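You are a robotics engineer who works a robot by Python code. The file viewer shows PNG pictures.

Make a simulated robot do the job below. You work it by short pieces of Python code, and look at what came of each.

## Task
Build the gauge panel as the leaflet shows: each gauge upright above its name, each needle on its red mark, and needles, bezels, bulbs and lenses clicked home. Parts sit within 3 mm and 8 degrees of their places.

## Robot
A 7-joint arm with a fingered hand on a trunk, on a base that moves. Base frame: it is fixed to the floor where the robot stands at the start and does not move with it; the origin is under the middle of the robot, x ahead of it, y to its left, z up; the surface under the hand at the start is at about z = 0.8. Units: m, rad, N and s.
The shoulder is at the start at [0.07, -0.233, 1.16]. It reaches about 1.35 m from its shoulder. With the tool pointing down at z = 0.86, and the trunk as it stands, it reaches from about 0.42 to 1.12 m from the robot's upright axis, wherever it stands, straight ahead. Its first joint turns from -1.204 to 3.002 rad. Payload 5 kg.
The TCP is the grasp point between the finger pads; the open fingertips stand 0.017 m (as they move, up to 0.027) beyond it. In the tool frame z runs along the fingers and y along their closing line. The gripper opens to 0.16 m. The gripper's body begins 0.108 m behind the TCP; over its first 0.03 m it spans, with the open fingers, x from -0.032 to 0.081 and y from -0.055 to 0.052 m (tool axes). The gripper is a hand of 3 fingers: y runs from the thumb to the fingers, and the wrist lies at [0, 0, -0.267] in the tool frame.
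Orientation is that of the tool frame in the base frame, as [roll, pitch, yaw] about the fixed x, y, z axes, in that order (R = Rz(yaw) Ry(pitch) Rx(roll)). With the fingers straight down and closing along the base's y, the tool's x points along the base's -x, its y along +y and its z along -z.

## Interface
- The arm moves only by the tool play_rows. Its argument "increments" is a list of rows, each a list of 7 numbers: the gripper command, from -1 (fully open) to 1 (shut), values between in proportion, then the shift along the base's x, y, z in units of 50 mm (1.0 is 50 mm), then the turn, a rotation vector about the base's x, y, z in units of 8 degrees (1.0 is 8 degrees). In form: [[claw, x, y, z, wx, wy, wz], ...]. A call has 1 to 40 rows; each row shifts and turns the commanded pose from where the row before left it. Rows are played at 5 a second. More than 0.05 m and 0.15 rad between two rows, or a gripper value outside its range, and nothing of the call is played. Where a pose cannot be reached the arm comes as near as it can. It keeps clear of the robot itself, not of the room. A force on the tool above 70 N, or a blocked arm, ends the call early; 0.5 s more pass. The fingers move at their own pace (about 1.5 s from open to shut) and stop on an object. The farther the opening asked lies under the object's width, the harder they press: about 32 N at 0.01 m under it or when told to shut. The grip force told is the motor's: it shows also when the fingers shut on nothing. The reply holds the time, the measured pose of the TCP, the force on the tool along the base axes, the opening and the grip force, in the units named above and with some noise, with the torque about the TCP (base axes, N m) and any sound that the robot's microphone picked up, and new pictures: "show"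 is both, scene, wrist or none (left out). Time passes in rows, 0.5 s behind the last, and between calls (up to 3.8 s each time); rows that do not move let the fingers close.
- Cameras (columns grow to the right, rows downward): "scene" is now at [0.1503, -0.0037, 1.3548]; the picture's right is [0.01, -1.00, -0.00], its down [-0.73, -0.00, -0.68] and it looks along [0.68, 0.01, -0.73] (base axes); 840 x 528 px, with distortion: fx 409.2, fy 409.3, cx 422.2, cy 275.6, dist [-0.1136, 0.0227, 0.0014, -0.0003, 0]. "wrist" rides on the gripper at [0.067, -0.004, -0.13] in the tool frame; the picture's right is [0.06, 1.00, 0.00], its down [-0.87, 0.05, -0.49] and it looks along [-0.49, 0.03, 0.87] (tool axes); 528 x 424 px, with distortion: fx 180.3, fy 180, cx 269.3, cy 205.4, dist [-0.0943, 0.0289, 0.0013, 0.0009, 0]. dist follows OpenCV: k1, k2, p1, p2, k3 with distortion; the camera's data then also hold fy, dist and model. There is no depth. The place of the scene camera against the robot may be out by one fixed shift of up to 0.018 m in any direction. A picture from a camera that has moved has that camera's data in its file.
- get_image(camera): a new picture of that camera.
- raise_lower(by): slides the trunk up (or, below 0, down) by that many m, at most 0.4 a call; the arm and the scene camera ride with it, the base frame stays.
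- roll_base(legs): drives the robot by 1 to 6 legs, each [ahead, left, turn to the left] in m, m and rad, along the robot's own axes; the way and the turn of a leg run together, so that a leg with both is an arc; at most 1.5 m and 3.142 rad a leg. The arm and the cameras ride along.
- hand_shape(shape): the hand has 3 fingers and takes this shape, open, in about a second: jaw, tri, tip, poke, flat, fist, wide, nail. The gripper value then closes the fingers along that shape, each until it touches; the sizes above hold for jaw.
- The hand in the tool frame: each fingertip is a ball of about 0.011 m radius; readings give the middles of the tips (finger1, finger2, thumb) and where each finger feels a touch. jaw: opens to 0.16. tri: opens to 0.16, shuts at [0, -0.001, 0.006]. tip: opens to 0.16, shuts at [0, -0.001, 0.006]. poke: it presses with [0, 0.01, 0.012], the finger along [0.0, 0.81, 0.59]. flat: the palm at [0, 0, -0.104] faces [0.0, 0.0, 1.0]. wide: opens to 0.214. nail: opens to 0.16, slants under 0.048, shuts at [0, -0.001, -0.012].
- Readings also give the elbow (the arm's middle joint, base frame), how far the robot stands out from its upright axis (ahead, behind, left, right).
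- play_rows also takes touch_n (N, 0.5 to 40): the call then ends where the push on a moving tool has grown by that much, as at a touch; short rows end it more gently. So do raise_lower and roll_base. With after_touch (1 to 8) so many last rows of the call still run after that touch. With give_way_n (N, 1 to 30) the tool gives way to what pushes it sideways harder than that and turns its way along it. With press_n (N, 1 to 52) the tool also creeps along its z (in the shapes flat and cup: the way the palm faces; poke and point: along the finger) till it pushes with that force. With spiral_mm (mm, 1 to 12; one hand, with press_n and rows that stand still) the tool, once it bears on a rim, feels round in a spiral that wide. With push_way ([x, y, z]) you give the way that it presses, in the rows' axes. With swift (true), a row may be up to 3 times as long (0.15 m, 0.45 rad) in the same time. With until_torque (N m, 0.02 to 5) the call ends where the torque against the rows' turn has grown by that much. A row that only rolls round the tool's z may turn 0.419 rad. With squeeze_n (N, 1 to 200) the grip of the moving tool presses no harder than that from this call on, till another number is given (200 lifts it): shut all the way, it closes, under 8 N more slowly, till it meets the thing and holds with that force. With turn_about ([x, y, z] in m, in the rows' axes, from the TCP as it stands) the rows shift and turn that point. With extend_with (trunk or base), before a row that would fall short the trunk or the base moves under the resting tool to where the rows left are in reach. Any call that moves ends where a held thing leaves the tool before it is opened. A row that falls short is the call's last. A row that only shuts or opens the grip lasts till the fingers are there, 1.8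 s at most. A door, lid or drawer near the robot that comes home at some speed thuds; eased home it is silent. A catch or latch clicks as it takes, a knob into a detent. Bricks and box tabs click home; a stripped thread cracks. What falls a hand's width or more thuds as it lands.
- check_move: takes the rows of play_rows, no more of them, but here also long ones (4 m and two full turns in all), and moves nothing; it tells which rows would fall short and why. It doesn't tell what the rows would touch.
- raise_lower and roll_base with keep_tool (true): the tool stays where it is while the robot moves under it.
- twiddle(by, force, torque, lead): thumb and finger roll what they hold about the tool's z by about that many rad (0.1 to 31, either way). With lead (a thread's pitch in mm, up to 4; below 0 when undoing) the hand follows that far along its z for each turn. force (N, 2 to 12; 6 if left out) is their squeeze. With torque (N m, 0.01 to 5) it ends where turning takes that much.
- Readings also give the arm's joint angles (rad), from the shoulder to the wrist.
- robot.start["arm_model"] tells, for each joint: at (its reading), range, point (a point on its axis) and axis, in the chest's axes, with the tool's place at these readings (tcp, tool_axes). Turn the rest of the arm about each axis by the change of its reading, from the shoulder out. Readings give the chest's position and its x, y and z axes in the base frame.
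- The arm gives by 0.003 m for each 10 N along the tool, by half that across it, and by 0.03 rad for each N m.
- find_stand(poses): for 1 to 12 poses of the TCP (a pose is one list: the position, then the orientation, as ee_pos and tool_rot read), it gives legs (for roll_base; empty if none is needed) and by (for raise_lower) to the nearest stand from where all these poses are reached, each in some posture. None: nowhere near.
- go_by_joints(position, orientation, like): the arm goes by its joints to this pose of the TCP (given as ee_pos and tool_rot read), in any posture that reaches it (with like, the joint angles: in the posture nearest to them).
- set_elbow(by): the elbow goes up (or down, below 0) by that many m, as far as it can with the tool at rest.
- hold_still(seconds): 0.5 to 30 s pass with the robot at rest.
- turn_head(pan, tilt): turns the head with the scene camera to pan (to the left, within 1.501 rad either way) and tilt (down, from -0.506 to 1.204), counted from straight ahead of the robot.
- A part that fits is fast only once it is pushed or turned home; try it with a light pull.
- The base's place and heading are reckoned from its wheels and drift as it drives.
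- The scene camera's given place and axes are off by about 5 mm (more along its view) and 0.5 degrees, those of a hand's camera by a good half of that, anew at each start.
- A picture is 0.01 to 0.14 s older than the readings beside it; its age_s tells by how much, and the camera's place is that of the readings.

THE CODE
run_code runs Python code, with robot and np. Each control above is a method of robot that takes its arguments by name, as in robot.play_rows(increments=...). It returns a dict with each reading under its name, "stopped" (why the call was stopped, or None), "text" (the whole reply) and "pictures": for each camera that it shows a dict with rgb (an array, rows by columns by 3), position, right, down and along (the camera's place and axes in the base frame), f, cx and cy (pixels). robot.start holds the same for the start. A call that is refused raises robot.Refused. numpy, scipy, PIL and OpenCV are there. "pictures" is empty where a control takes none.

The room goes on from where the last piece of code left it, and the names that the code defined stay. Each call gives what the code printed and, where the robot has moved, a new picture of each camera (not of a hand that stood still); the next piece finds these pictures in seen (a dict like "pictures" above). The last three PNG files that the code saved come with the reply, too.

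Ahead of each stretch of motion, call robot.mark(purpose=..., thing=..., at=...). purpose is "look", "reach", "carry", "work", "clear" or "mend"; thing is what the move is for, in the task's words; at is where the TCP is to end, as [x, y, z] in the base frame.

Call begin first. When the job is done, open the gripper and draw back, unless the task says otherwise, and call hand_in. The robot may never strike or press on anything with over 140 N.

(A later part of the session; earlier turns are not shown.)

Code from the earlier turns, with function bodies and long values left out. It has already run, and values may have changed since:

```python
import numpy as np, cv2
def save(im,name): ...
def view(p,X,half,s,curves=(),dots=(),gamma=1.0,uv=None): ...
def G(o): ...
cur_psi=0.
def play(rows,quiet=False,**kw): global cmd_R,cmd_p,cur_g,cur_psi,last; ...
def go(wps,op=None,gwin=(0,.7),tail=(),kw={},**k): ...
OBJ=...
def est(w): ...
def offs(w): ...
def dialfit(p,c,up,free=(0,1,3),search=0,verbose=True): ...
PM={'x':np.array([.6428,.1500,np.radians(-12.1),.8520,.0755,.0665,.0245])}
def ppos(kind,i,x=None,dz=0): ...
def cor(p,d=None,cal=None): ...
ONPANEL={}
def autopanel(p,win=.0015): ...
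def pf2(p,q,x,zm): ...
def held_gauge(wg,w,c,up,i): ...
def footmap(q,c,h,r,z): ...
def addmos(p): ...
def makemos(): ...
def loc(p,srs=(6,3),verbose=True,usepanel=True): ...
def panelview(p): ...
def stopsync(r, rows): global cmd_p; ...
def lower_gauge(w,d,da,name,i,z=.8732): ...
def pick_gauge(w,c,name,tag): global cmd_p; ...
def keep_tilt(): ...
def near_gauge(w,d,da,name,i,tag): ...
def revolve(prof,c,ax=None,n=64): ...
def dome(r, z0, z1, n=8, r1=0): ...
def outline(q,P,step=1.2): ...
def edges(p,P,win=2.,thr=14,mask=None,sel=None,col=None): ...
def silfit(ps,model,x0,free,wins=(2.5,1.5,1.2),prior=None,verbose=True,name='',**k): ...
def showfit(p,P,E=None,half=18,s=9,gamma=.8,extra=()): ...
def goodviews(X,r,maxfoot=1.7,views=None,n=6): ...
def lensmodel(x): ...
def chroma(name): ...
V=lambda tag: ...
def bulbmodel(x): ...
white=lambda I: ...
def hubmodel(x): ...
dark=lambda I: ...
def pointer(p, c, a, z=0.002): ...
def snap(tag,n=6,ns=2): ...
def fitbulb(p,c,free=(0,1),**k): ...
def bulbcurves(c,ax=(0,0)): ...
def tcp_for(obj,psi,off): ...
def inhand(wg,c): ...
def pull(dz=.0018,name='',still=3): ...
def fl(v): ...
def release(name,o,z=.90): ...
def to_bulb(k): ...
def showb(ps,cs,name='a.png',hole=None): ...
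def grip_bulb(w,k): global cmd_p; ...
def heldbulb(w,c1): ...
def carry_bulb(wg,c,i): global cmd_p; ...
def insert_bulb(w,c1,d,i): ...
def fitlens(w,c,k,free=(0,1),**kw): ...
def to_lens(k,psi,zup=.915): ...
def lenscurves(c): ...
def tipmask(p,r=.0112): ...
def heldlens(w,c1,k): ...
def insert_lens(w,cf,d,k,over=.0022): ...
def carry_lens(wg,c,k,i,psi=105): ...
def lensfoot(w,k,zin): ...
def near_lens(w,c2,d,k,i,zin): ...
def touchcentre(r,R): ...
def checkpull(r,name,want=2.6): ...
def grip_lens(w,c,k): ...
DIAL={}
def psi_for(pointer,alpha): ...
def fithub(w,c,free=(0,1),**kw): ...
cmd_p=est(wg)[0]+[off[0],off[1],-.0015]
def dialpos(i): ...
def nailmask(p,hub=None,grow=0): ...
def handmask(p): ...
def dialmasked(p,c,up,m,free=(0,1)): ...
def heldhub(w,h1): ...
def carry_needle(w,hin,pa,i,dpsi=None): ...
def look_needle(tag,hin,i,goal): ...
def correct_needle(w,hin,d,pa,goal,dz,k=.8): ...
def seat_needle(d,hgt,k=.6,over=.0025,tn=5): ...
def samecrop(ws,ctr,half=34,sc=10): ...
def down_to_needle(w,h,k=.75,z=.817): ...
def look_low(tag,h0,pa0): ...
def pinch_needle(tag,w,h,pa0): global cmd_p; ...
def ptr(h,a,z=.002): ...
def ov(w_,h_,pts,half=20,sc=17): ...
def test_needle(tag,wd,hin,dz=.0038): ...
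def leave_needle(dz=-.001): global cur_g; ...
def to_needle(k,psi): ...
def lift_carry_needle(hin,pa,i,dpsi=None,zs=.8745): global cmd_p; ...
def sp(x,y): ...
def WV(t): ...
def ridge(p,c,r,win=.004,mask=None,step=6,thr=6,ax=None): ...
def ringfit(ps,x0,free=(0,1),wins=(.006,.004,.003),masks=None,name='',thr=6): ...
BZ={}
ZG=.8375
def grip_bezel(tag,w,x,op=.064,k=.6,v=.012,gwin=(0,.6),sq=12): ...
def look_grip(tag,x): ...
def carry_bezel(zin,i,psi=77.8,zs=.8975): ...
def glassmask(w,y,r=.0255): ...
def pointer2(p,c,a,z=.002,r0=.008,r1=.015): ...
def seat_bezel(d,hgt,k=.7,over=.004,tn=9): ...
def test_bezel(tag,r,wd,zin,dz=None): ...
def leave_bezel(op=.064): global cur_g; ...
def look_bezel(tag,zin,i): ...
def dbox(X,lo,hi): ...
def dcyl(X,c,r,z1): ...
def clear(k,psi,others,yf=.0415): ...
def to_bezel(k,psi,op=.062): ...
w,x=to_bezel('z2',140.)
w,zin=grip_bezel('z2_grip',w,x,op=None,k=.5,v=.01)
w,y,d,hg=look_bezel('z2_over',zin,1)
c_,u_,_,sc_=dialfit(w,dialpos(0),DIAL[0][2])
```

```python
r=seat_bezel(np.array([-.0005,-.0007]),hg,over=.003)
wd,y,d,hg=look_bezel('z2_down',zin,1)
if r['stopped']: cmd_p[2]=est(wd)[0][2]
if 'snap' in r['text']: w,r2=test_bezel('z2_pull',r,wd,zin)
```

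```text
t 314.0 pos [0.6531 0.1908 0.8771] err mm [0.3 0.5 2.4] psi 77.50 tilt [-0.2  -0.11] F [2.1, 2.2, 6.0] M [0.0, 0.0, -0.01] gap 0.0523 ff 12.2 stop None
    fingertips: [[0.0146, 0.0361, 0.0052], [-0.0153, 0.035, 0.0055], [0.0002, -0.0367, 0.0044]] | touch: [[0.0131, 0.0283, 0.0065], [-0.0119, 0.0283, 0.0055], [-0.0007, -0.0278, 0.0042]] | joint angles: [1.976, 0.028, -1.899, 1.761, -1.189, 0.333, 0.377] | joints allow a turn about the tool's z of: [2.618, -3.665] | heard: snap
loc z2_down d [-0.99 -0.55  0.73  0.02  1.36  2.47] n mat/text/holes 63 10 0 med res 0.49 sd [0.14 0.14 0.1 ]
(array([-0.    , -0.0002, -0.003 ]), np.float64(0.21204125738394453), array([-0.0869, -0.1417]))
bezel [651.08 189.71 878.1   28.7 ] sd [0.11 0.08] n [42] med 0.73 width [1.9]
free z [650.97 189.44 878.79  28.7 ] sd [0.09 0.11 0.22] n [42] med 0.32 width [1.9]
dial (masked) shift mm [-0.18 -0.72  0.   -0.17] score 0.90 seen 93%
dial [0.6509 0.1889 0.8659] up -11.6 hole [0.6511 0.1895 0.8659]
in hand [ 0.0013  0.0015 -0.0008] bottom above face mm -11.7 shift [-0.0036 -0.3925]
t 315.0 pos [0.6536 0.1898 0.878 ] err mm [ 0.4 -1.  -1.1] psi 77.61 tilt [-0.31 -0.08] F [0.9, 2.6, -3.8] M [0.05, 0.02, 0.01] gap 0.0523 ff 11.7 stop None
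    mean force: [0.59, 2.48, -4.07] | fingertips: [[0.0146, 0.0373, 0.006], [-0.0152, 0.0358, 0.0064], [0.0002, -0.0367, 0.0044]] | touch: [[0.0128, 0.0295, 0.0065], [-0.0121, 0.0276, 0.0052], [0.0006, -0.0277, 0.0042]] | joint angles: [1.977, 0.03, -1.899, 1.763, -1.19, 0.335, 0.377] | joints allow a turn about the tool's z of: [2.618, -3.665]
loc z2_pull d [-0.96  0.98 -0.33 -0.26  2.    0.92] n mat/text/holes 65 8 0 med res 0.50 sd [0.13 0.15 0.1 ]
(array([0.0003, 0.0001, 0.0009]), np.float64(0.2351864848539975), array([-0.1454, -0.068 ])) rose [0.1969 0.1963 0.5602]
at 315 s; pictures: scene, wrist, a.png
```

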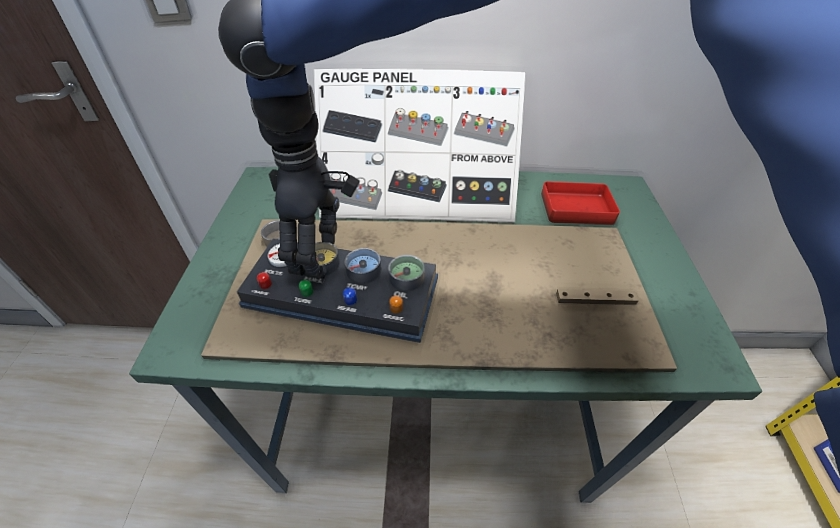

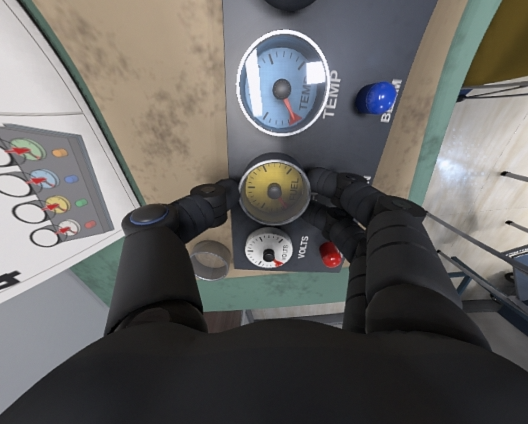

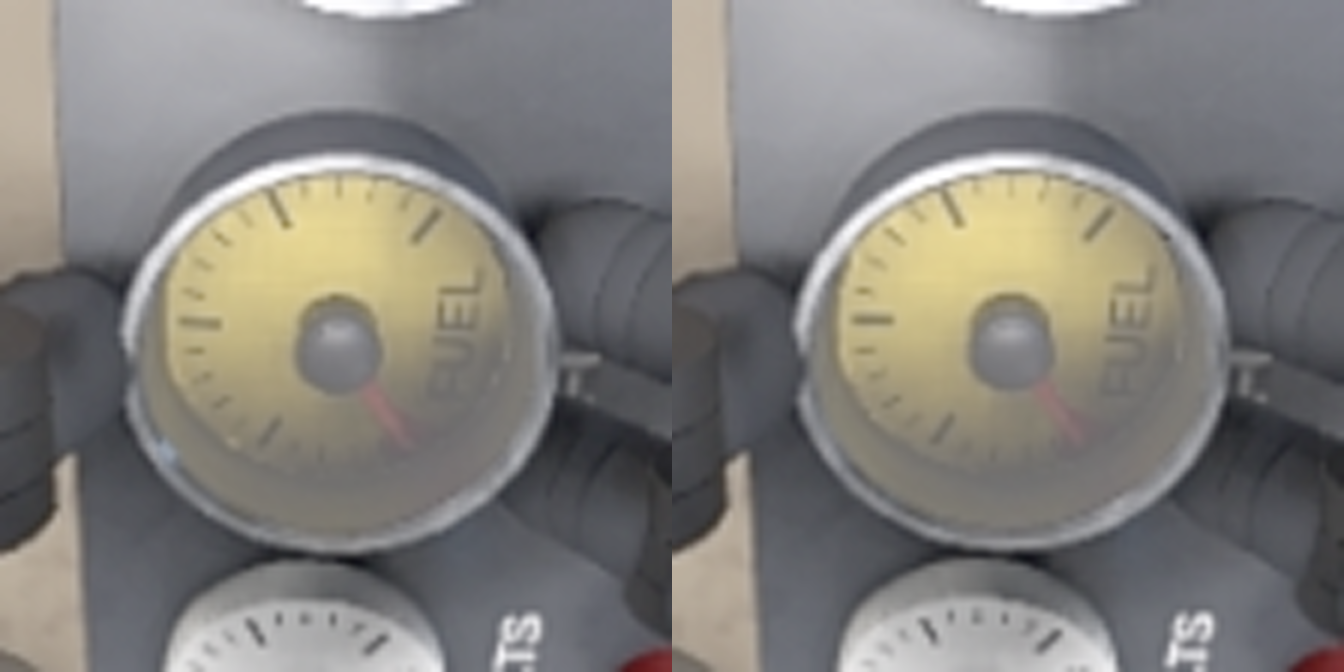

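```python
ONPANEL[('G',1)]=.027
leave_bezel(.063); w,x=to_bezel('z1',42.)
```

```text
t 315.7 pos [0.6536 0.1896 0.8781] err mm [ 0.4 -1.2  0. ] psi 77.50 tilt [-0.32 -0.14] F [0.8, 0.7, -0.1] M [0.0, 0.0, 0.0] gap 0.0571 ff 0.1 stop None
    fingertips: [[0.015, 0.0386, 0.005], [-0.0147, 0.0377, 0.0057], [-0.0005, -0.0402, 0.0049]] | joint angles: [1.977, 0.028, -1.899, 1.761, -1.192, 0.335, 0.377] | joints allow a turn about the tool's z of: [2.618, -3.665]
t 318.3 pos [0.7619 0.3072 0.8699] err mm [ 1.   1.4 -0.1] psi 41.97 tilt [-0.34  0.16] F [0.8, -0.1, -0.5] M [0.04, -0.01, -0.01] gap 0.063 ff 0.1 stop None
    fingertips: [[0.0153, 0.0424, 0.0062], [-0.015, 0.042, 0.0059], [-0.0007, -0.0436, 0.0057]] | joint angles: [1.925, -0.222, -1.967, 1.255, -1.227, 0.468, 0.756] | joints allow a turn about the tool's z of: [2.269, -2.443]
loc z1_hover d [ 0.63  0.75 -0.99 -3.12  0.28 -2.15] n mat/text/holes 28 4 0 med res 0.48 sd [0.21 0.18 0.09]
(array([-0.0004, -0.0007,  0.0013]), np.float64(0.10550815029696281), array([-0.4721,  0.0904]))
z1 [761.55 306.32 837.    28.5 ] sd [0.09 0.09] n [60] med 0.76 width [1.9]
[-0.0002 -0.0002  0.0317]
at 318 s; pictures: scene, wrist, a.png
```

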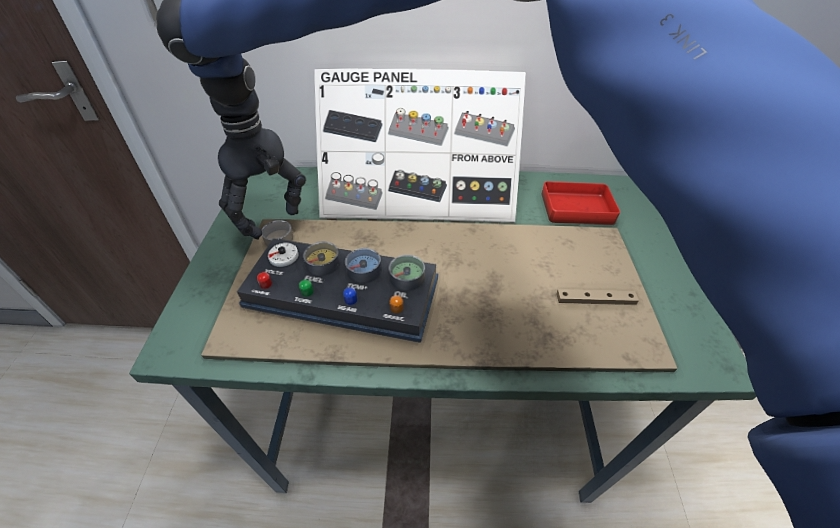

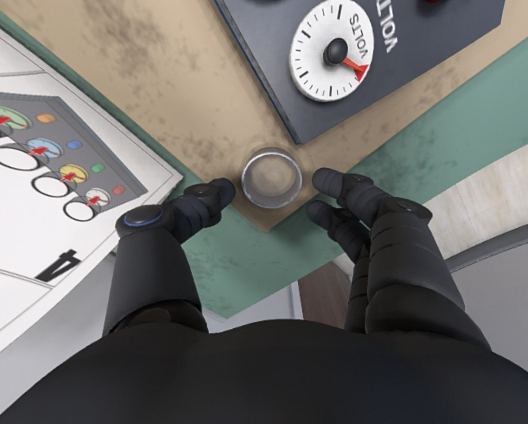

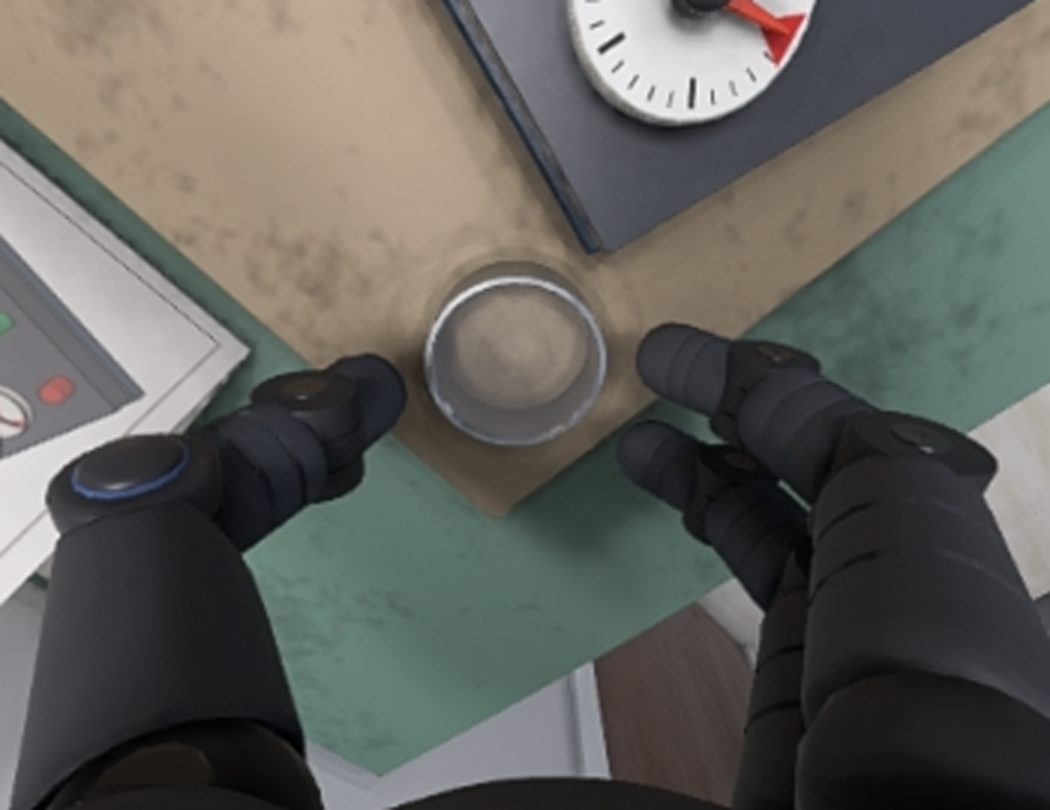

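```python
w,zin=grip_bezel('z1_grip',w,x,op=None,k=.3,v=.01)
```

```text
needed [ 0.178 -0.936]
t 319.9 pos [0.7603 0.3057 0.8386] err mm [-0.7  0.2  0.7] psi 41.97 tilt [-0.34  0.16] F [0.5, -0.2, 0.2] M [0.01, -0.01, 0.0] gap 0.063 ff 0.0 stop None
    fingertips: [[0.0153, 0.0424, 0.0062], [-0.015, 0.042, 0.0059], [-0.0007, -0.0436, 0.0057]] | joint angles: [1.887, -0.22, -1.979, 1.258, -1.21, 0.433, 0.763] | joints allow a turn about the tool's z of: [2.269, -2.443]
t 320.8 pos [0.7604 0.3057 0.8383] err mm [-0.6  0.2  0.4] psi 41.97 tilt [-0.34  0.16] F [0.0, -0.1, -0.7] M [-0.02, -0.02, -0.03] gap 0.0531 ff 12.4 stop None
    mean force: [0.03, 0.06, -0.02] | fingertips: [[0.0144, 0.0352, 0.0062], [-0.0146, 0.0366, 0.0056], [0.0006, -0.0392, 0.0052]] | touch: [[0.0124, 0.027, 0.0062], [-0.013, 0.0282, 0.0055], [0.0008, -0.0289, 0.0046]] | joint angles: [1.885, -0.222, -1.979, 1.258, -1.21, 0.433, 0.761] | joints allow a turn about the tool's z of: [2.269, -2.443]
loc z1_grip d [-1.17  0.6   0.36  0.53 -0.08  1.54] n mat/text/holes 23 0 0 med res 0.47 sd [0.24 0.18 0.21]
(array([0.0007, 0.0001, 0.0003]), np.float64(-0.041181861406599296), array([-0.3385,  0.0085]))
bezel [761.27 306.72 837.    28.5 ] sd [0.07 0.07] n [43] med 0.25 width [1.7]
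in hand [-0.0016  0.0003  0.0005] touch centre [-0.0015  0.0008]
at 321 s; pictures: scene, wrist, a.png
```

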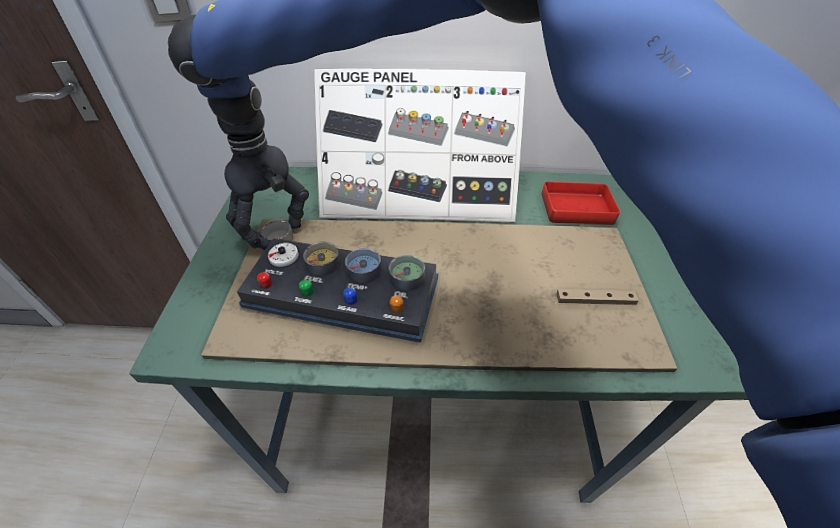

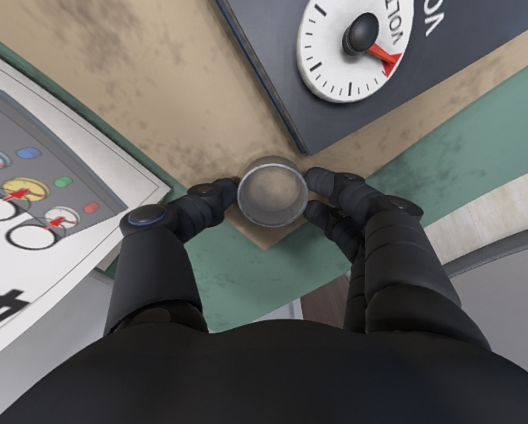

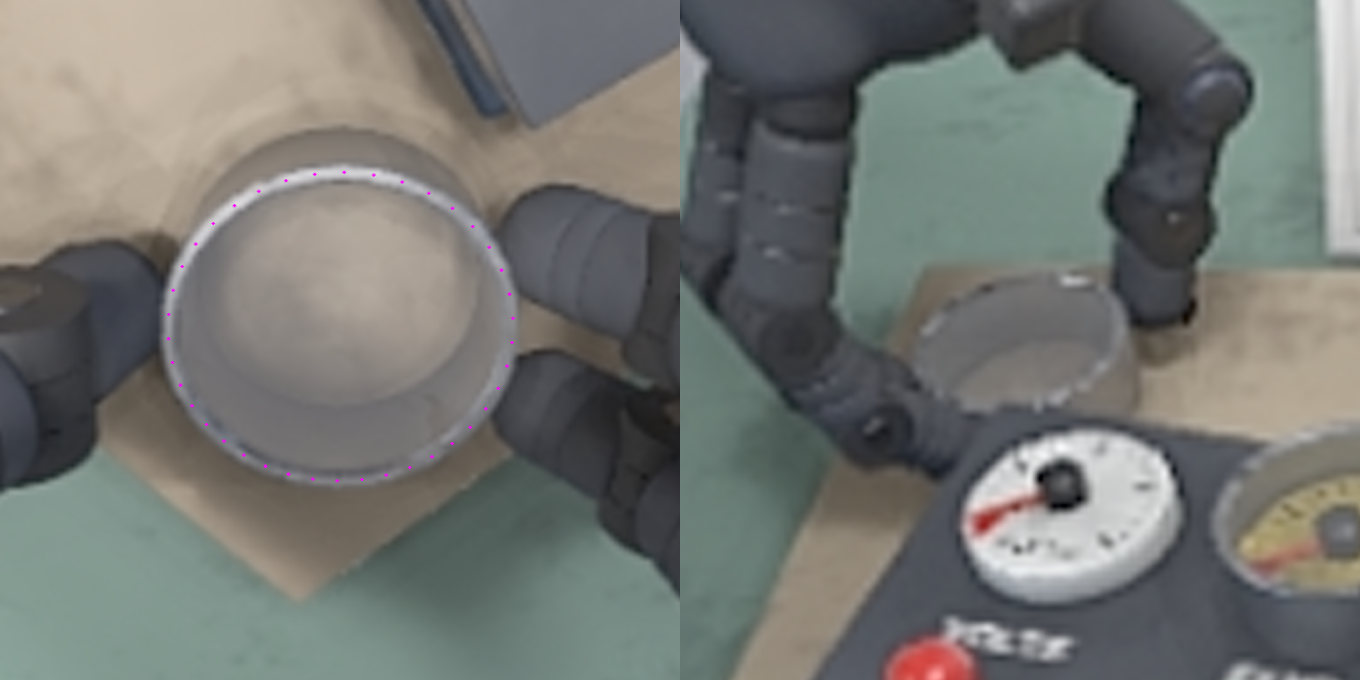

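```python
OBJ.pop('z1'); carry_bezel(zin,0,zs=.8965); w,y,d,hg=look_bezel('z1_over',zin,0)
```

```text
t 323.2 pos [0.6658 0.2627 0.8955] err mm [-0.7  1.5 -1. ] psi 77.84 tilt [ 0.11 -0.29] F [-0.3, -0.2, -0.4] M [0.01, 0.01, -0.03] gap 0.0519 ff 12.0 stop None
    fingertips: [[0.0144, 0.0352, 0.0062], [-0.0146, 0.0366, 0.0056], [-0.0003, -0.0372, 0.0055]] | touch: [[0.0116, 0.028, 0.0062], [-0.0136, 0.0289, 0.0058], [-0.0001, -0.0287, 0.0048]] | joint angles: [2.03, -0.103, -1.932, 1.62, -1.138, 0.426, 0.377] | joints allow a turn about the tool's z of: [2.618, -2.967]
loc z1_over d [-0.19  0.36  0.19  1.81 -0.07  0.41] n mat/text/holes 55 9 0 med res 0.50 sd [0.12 0.21 0.04]
(array([ 0.0015, -0.0012,  0.0012]), np.float64(0.0627403703857965), array([ 0.1969, -0.2909]))
bezel [663.63 264.7  894.72  28.7 ] sd [0.12 0.07] n [26] med 0.25 width [1.6]
free z [663.63 264.98 893.78  28.7 ] sd [0.1  0.13 0.33] n [27] med 0.18 width [1.7]
dial (masked) shift mm [ 1.01  0.21  0.   -0.78] score 0.92 seen 53%
dial [0.6676 0.263  0.8659] up -12.7 hole [0.6672 0.2637 0.8659]
in hand [-0.002   0.0019  0.001 ] bottom above face mm 4.1 shift [ 3.7623 -1.4469]
at 323 s; pictures: scene, wrist, a.png
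```

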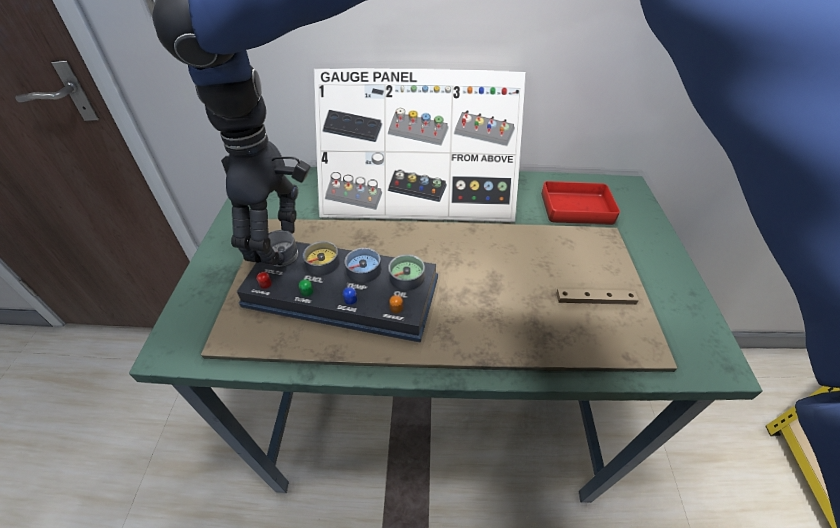

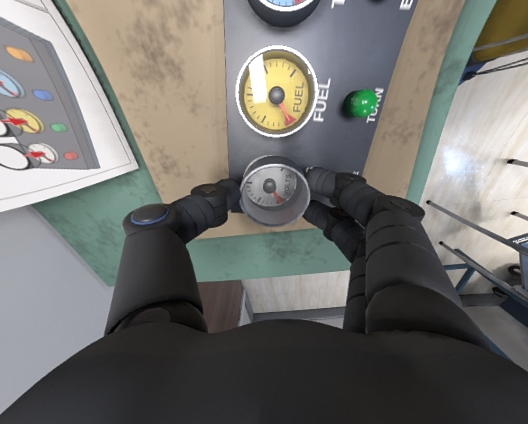

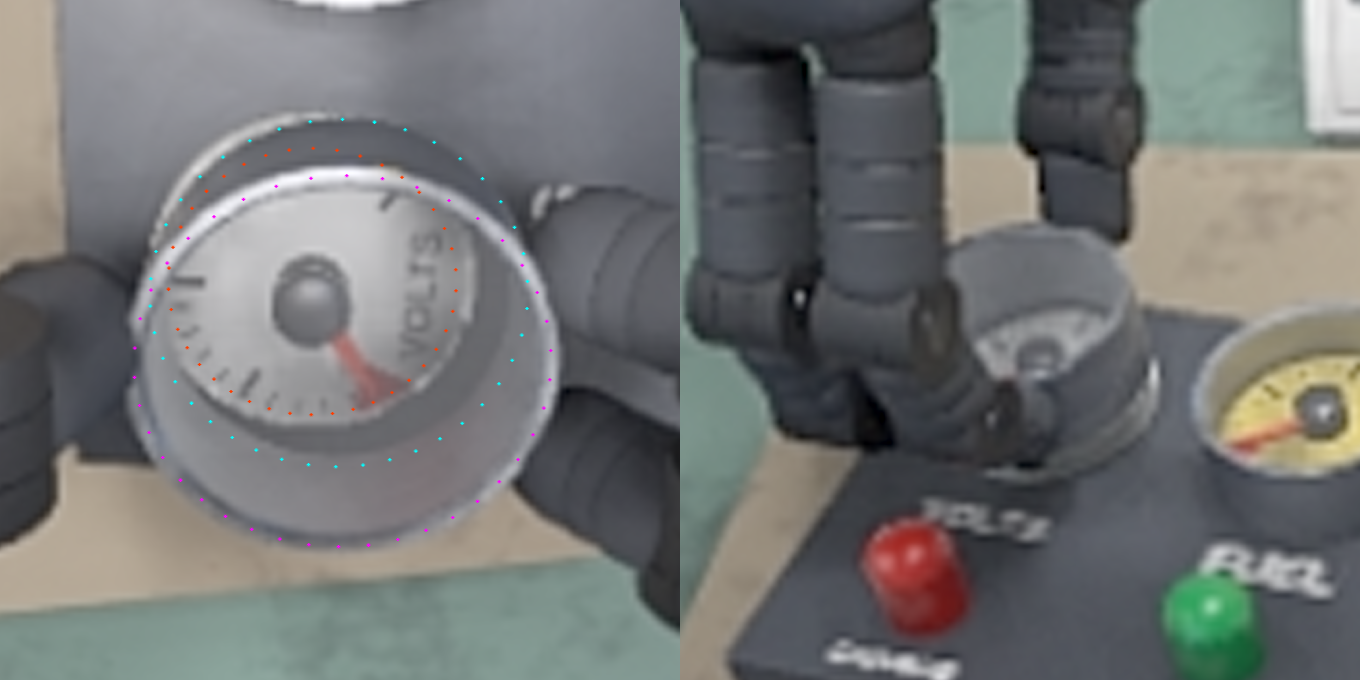

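```python
zin=inhand(w,y[:3]); t=cmd_p+[.0031,-.0010,-.0007]
robot.mark(purpose='carry',thing='bezel',at=fl(t))
go([(t,cur_psi)],v=.002,ease=1,tilt=keep_tilt())
w,y,d,hg=look_bezel('z1_over2',zin,0)
```

```text
t 324.2 pos [0.6709 0.2622 0.8945] err mm [ 1.3  2.  -1.3] psi 77.73 tilt [ 0.11 -0.29] F [-0.7, 0.5, 0.3] M [-0.04, 0.03, 0.0] gap 0.0519 ff 12.1 stop None
    fingertips: [[0.0144, 0.0352, 0.0062], [-0.0146, 0.0366, 0.0056], [-0.0003, -0.0372, 0.0055]] | touch: [[0.0119, 0.0278, 0.0054], [-0.0133, 0.0284, 0.0059], [-0.0007, -0.0279, 0.0052]] | joint angles: [2.028, -0.101, -1.937, 1.611, -1.138, 0.428, 0.367] | joints allow a turn about the tool's z of: [2.618, -2.967]
loc z1_over2 d [ 0.13  0.6  -0.98  0.35  1.37  0.37] n mat/text/holes 54 10 0 med res 0.55 sd [0.12 0.19 0.04]
(array([-0.0005, -0.0007,  0.0005]), np.float64(0.11151209817184338), array([ 0.2926, -0.3086]))
bezel [668.76 263.27 894.28  28.7 ] sd [0.11 0.06] n [25] med 0.24 width [1.7]
free z [668.73 263.4  893.92  28.7 ] sd [0.1  0.13 0.34] n [25] med 0.18 width [1.7]
dial (masked) shift mm [ 1.07  0.06  0.   -0.31] score 0.94 seen 63%
dial [0.6676 0.2629 0.8659] up -12.2 hole [0.6672 0.2637 0.8659]
in hand [-0.0021  0.0019  0.0012] bottom above face mm 4.0 shift [-1.3212 -0.0199]
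at 324 s; pictures: scene, wrist, a.png
```

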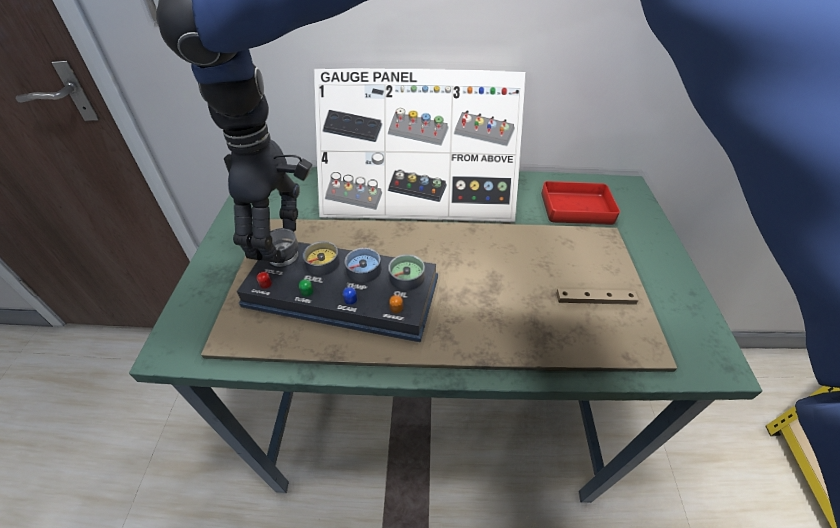

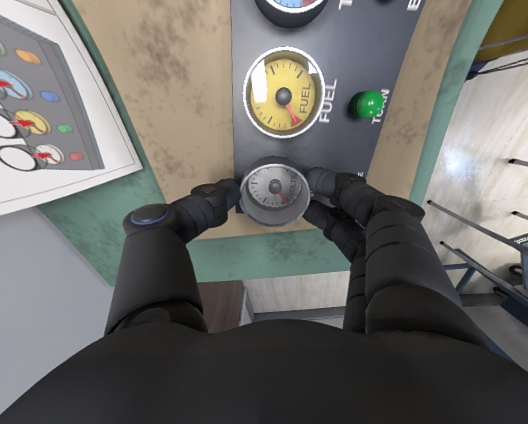

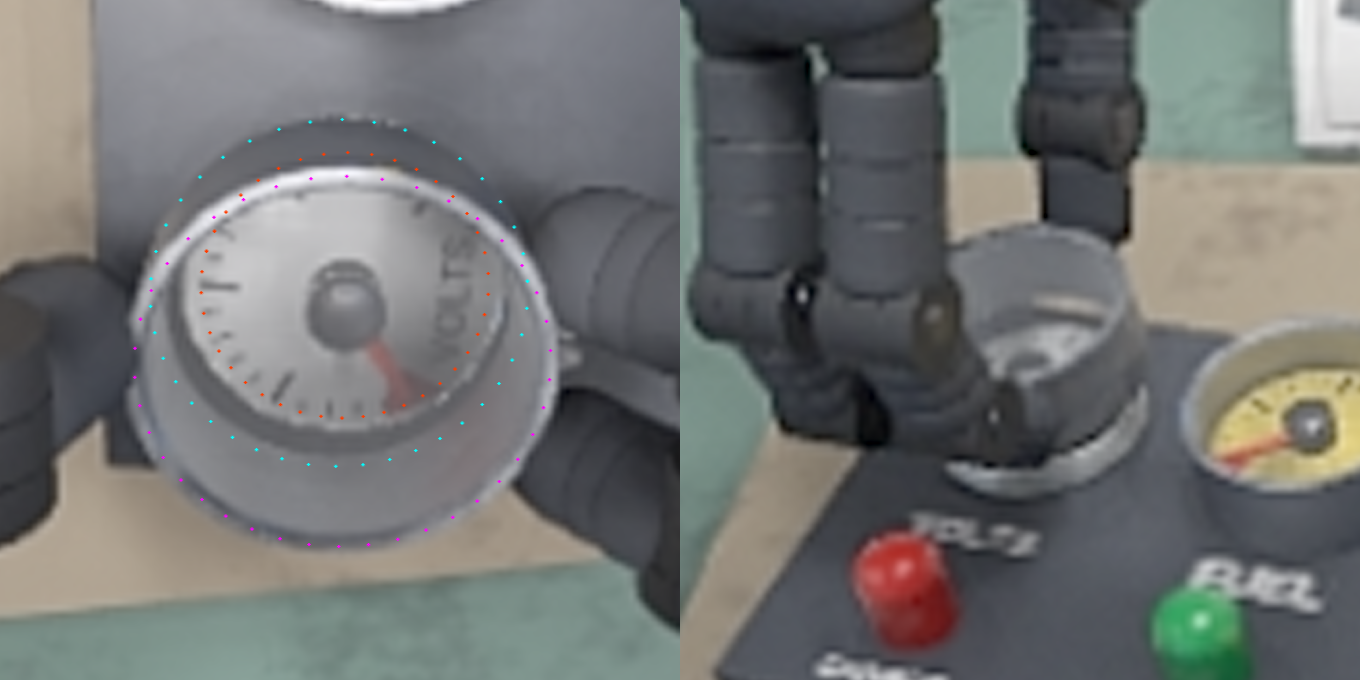

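```python
r=seat_bezel(np.array([-.0010,.0003]),hg,k=1.,over=.0038)
wd,y,d,hg=look_bezel('z1_down',zin,0)
if r['stopped']: cmd_p[2]=est(wd)[0][2]
if 'snap' in r['text']: w,r2=test_bezel('z1_pull',r,wd,zin)
```

```text
t 326.3 pos [0.6693 0.2628 0.8783] err mm [0.7 2.3 2. ] psi 77.84 tilt [ 0.17 -0.31] F [-0.4, 0.2, 5.7] M [0.04, 0.07, -0.01] gap 0.0522 ff 12.3 stop None
    fingertips: [[0.0144, 0.0352, 0.0062], [-0.0146, 0.0366, 0.0056], [-0.0003, -0.0372, 0.0055]] | touch: [[0.0115, 0.0276, 0.0051], [-0.013, 0.0287, 0.0056], [0.0003, -0.0281, 0.0045]] | joint angles: [2.016, -0.106, -1.955, 1.616, -1.115, 0.412, 0.377] | joints allow a turn about the tool's z of: [2.618, -2.967] | heard: snap
loc z1_down d [-0.3   0.94  0.42  1.33  0.82 -0.59] n mat/text/holes 47 6 0 med res 0.53 sd [0.13 0.2  0.04]
(array([-0.0001, -0.001 , -0.0027]), np.float64(0.09563309002290055), array([ 0.2998, -0.2779]))
bezel [667.45 264.2  877.98  28.7 ] sd [0.1  0.07] n [30] med 0.23 width [1.6]
free z [667.42 263.97 878.71  28.7 ] sd [0.1  0.13 0.32] n [30] med 0.24 width [1.6]
dial (masked) shift mm [ 1.   -0.08  0.   -0.33] score 0.92 seen 86%
dial [0.6676 0.2627 0.8659] up -12.2 hole [0.6672 0.2637 0.8659]
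in hand [-0.0023  0.0018  0.0007] bottom above face mm -11.8 shift [-0.0468 -0.8383]
t 327.4 pos [0.6689 0.2622 0.8792] err mm [ 0.3  1.7 -1.4] psi 77.73 tilt [ 0.14 -0.18] F [0.9, 1.9, -1.2] M [0.02, 0.04, -0.03] gap 0.0522 ff 11.5 stop None
    mean force: [-0.3, 1.8, -1.66] | fingertips: [[0.0144, 0.0352, 0.0062], [-0.0146, 0.0366, 0.0056], [-0.0003, -0.0372, 0.0055]] | touch: [[0.012, 0.0274, 0.0066], [-0.0137, 0.0292, 0.0065], [0.0018, -0.0286, 0.0036]] | joint angles: [2.018, -0.106, -1.953, 1.616, -1.117, 0.414, 0.377] | joints allow a turn about the tool's z of: [2.618, -2.967]
loc z1_pull d [-0.53  0.34  0.88  0.76  1.77 -0.77] n mat/text/holes 47 5 0 med res 0.51 sd [0.13 0.18 0.04]
(array([-0.0001, -0.0011,  0.0011]), np.float64(0.1064405620806923), array([ 0.228 , -0.1884])) rose [-0.0163  0.1336  0.4634]
at 327 s; pictures: scene, wrist, a.png
```

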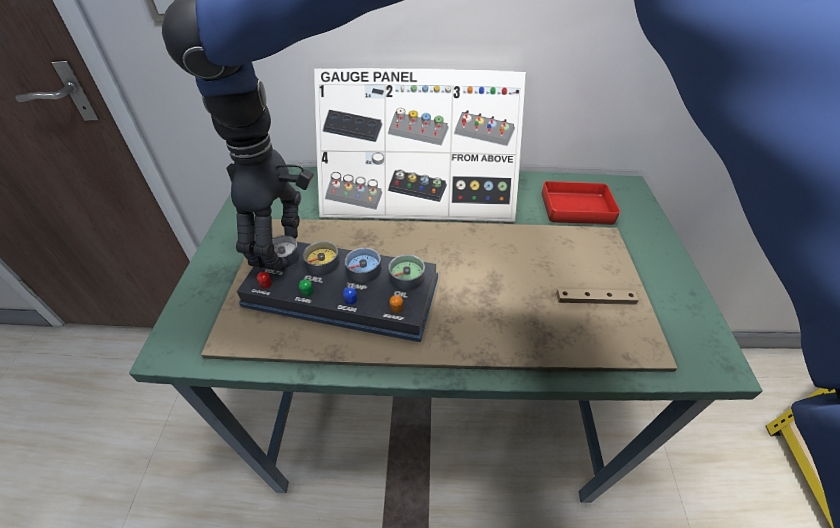

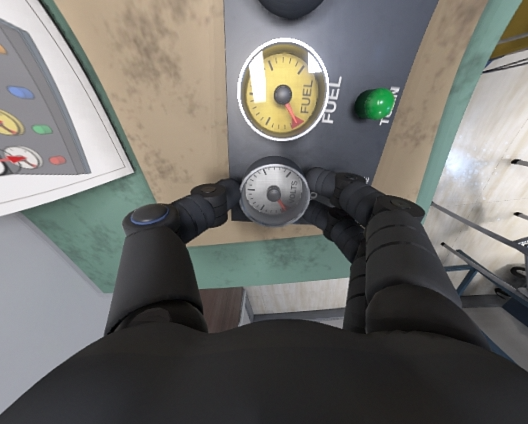

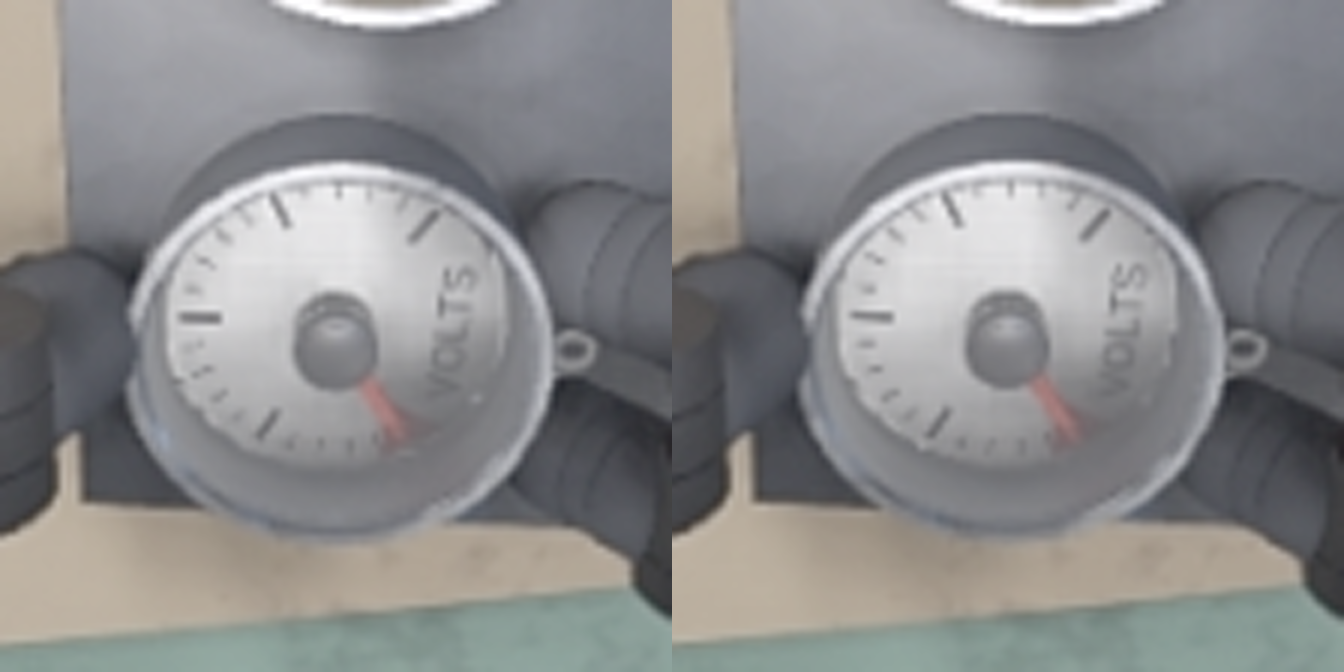

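```python
ONPANEL[('G',0)]=.027
end=(.63,.15,1.0)
robot.mark(purpose='clear',thing='bezel',at=list(end))
cur_g=G(.063); play([[cur_g,0,0,-.001/.05,0,0,0]])
go([((cmd_p[0],cmd_p[1],.95),cur_psi),(end,cur_psi)],op=.16,gwin=(.4,.9),rc=.03,v=.03,ease=2.5)
w,s=snap('final',n=10,ns=6); loc(w); loc(s)
for i in range(4):
    hole=ppos('G',i,dz=.0117); y,E=ringfit([w],np.r_[hole[:2],.8784,.0286],wins=(.003,.003),masks=[handmask(w)],name='bezel %d'%i)
    print('   off hole mm',((y[:2]-hole[:2])*1e3).round(1))
    c,u,sc=dialmasked(w,dialpos(i),DIAL[i][2],glassmask(w,y,.026),free=(0,1,3)); print('   dial off',((c-hole)*1e3).round(1),'up vs panel %.1f'%(u-np.degrees(PM['x'][2])),'pointer vs mark %.1f'%(pointer2(w,c,u+125,r0=.009,r1=.016)-u-125))
save(cv2.resize(s['rgb'][225:350,225:450].astype(np.uint8),None,fx=6,fy=6,interpolation=cv2.INTER_CUBIC),'a.png')
save(cv2.resize(np.rot90(w['rgb'][40:300,180:380],-1).astype(np.uint8).copy(),None,fx=5,fy=5,interpolation=cv2.INTER_CUBIC),'b.png')
save(cv2.resize(s['rgb'][65:225,310:530].astype(np.uint8),None,fx=6,fy=6,interpolation=cv2.INTER_CUBIC),'c.png')
```

```text
t 328.1 pos [0.6689 0.2617 0.8797] err mm [0.3 1.2 0.1] psi 77.73 tilt [ 0.11 -0.29] F [0.7, 0.1, 1.4] M [0.03, 0.02, -0.01] gap 0.0563 ff 0.1 stop None
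    fingertips: [[0.0154, 0.0377, 0.0064], [-0.0145, 0.0401, 0.0058], [-0.0002, -0.0395, 0.0052]] | joint angles: [2.018, -0.106, -1.953, 1.618, -1.117, 0.414, 0.377] | joints allow a turn about the tool's z of: [2.618, -2.967]
t 330.5 pos [0.6303 0.1504 1.0004] err mm [0.3 0.4 0.4] psi 77.73 tilt [-0.09 -0.13] F [0.0, -0.1, 0.1] M [-0.02, -0.01, 0.02] gap 0.1479 ff 0.1 stop None
    fingertips: [[0.0151, 0.0863, 0.0074], [-0.0147, 0.0857, 0.0061], [0.0001, -0.0881, 0.0057]] | joint angles: [2.173, 0.117, -1.868, 1.857, -1.189, 0.506, 0.393] | joints allow a turn about the tool's z of: [2.618, -3.665]
loc final d [-1.04 -0.13  0.37  2.02 -0.18 -0.03] n mat/text/holes 108 21 0 med res 0.42 sd [0.17 0.19 0.05]
loc final d [ 0.15  0.18  0.08 -0.26  0.14 -0.08] n mat/text/holes 325 0 0 med res 0.27 sd [0.16 0.18 0.13]
bezel 0 [666.95 263.26 878.4   28.6 ] sd [0.18 0.22] n [29] med 0.43 width [2.8]
   off hole mm [-0.3 -0.5]
dial (masked) shift mm [ 0.97  0.42  0.   -0.43] score 0.83 seen 77%
   dial off [ 0.3 -0.5  0. ] up vs panel -0.1 pointer vs mark 1.5
bezel 1 [651.25 189.63 878.4   28.6 ] sd [0.1 0.1] n [60] med 0.29 width [2.7]
   off hole mm [0.1 0.1]
dial (masked) shift mm [-0.27 -0.39  0.   -0.12] score 0.92 seen 95%
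   dial off [-0.3 -0.3  0. ] up vs panel 0.7 pointer vs mark -0.8
bezel 2 [635.03 115.32 878.4   28.6 ] sd [0.07 0.07] n [58] med 0.20 width [2.3]
   off hole mm [-0.   0.1]
dial (masked) shift mm [ 0.66 -0.14  0.    0.15] score 0.81 seen 100%
   dial off [0.3 0.1 0. ] up vs panel -2.8 pointer vs mark -1.7
bezel 3 [618.87  40.82 878.4   28.6 ] sd [0.07 0.07] n [57] med 0.35 width [2.]
   off hole mm [-0.1 -0.2]
dial (masked) shift mm [ 0.44  0.4   0.   -0.6 ] score 0.56 seen 100%
   dial off [0.3 0.1 0. ] up vs panel 1.0 pointer vs mark -1.2
at 331 s; pictures: scene, wrist, a.png, b.png, c.png
```

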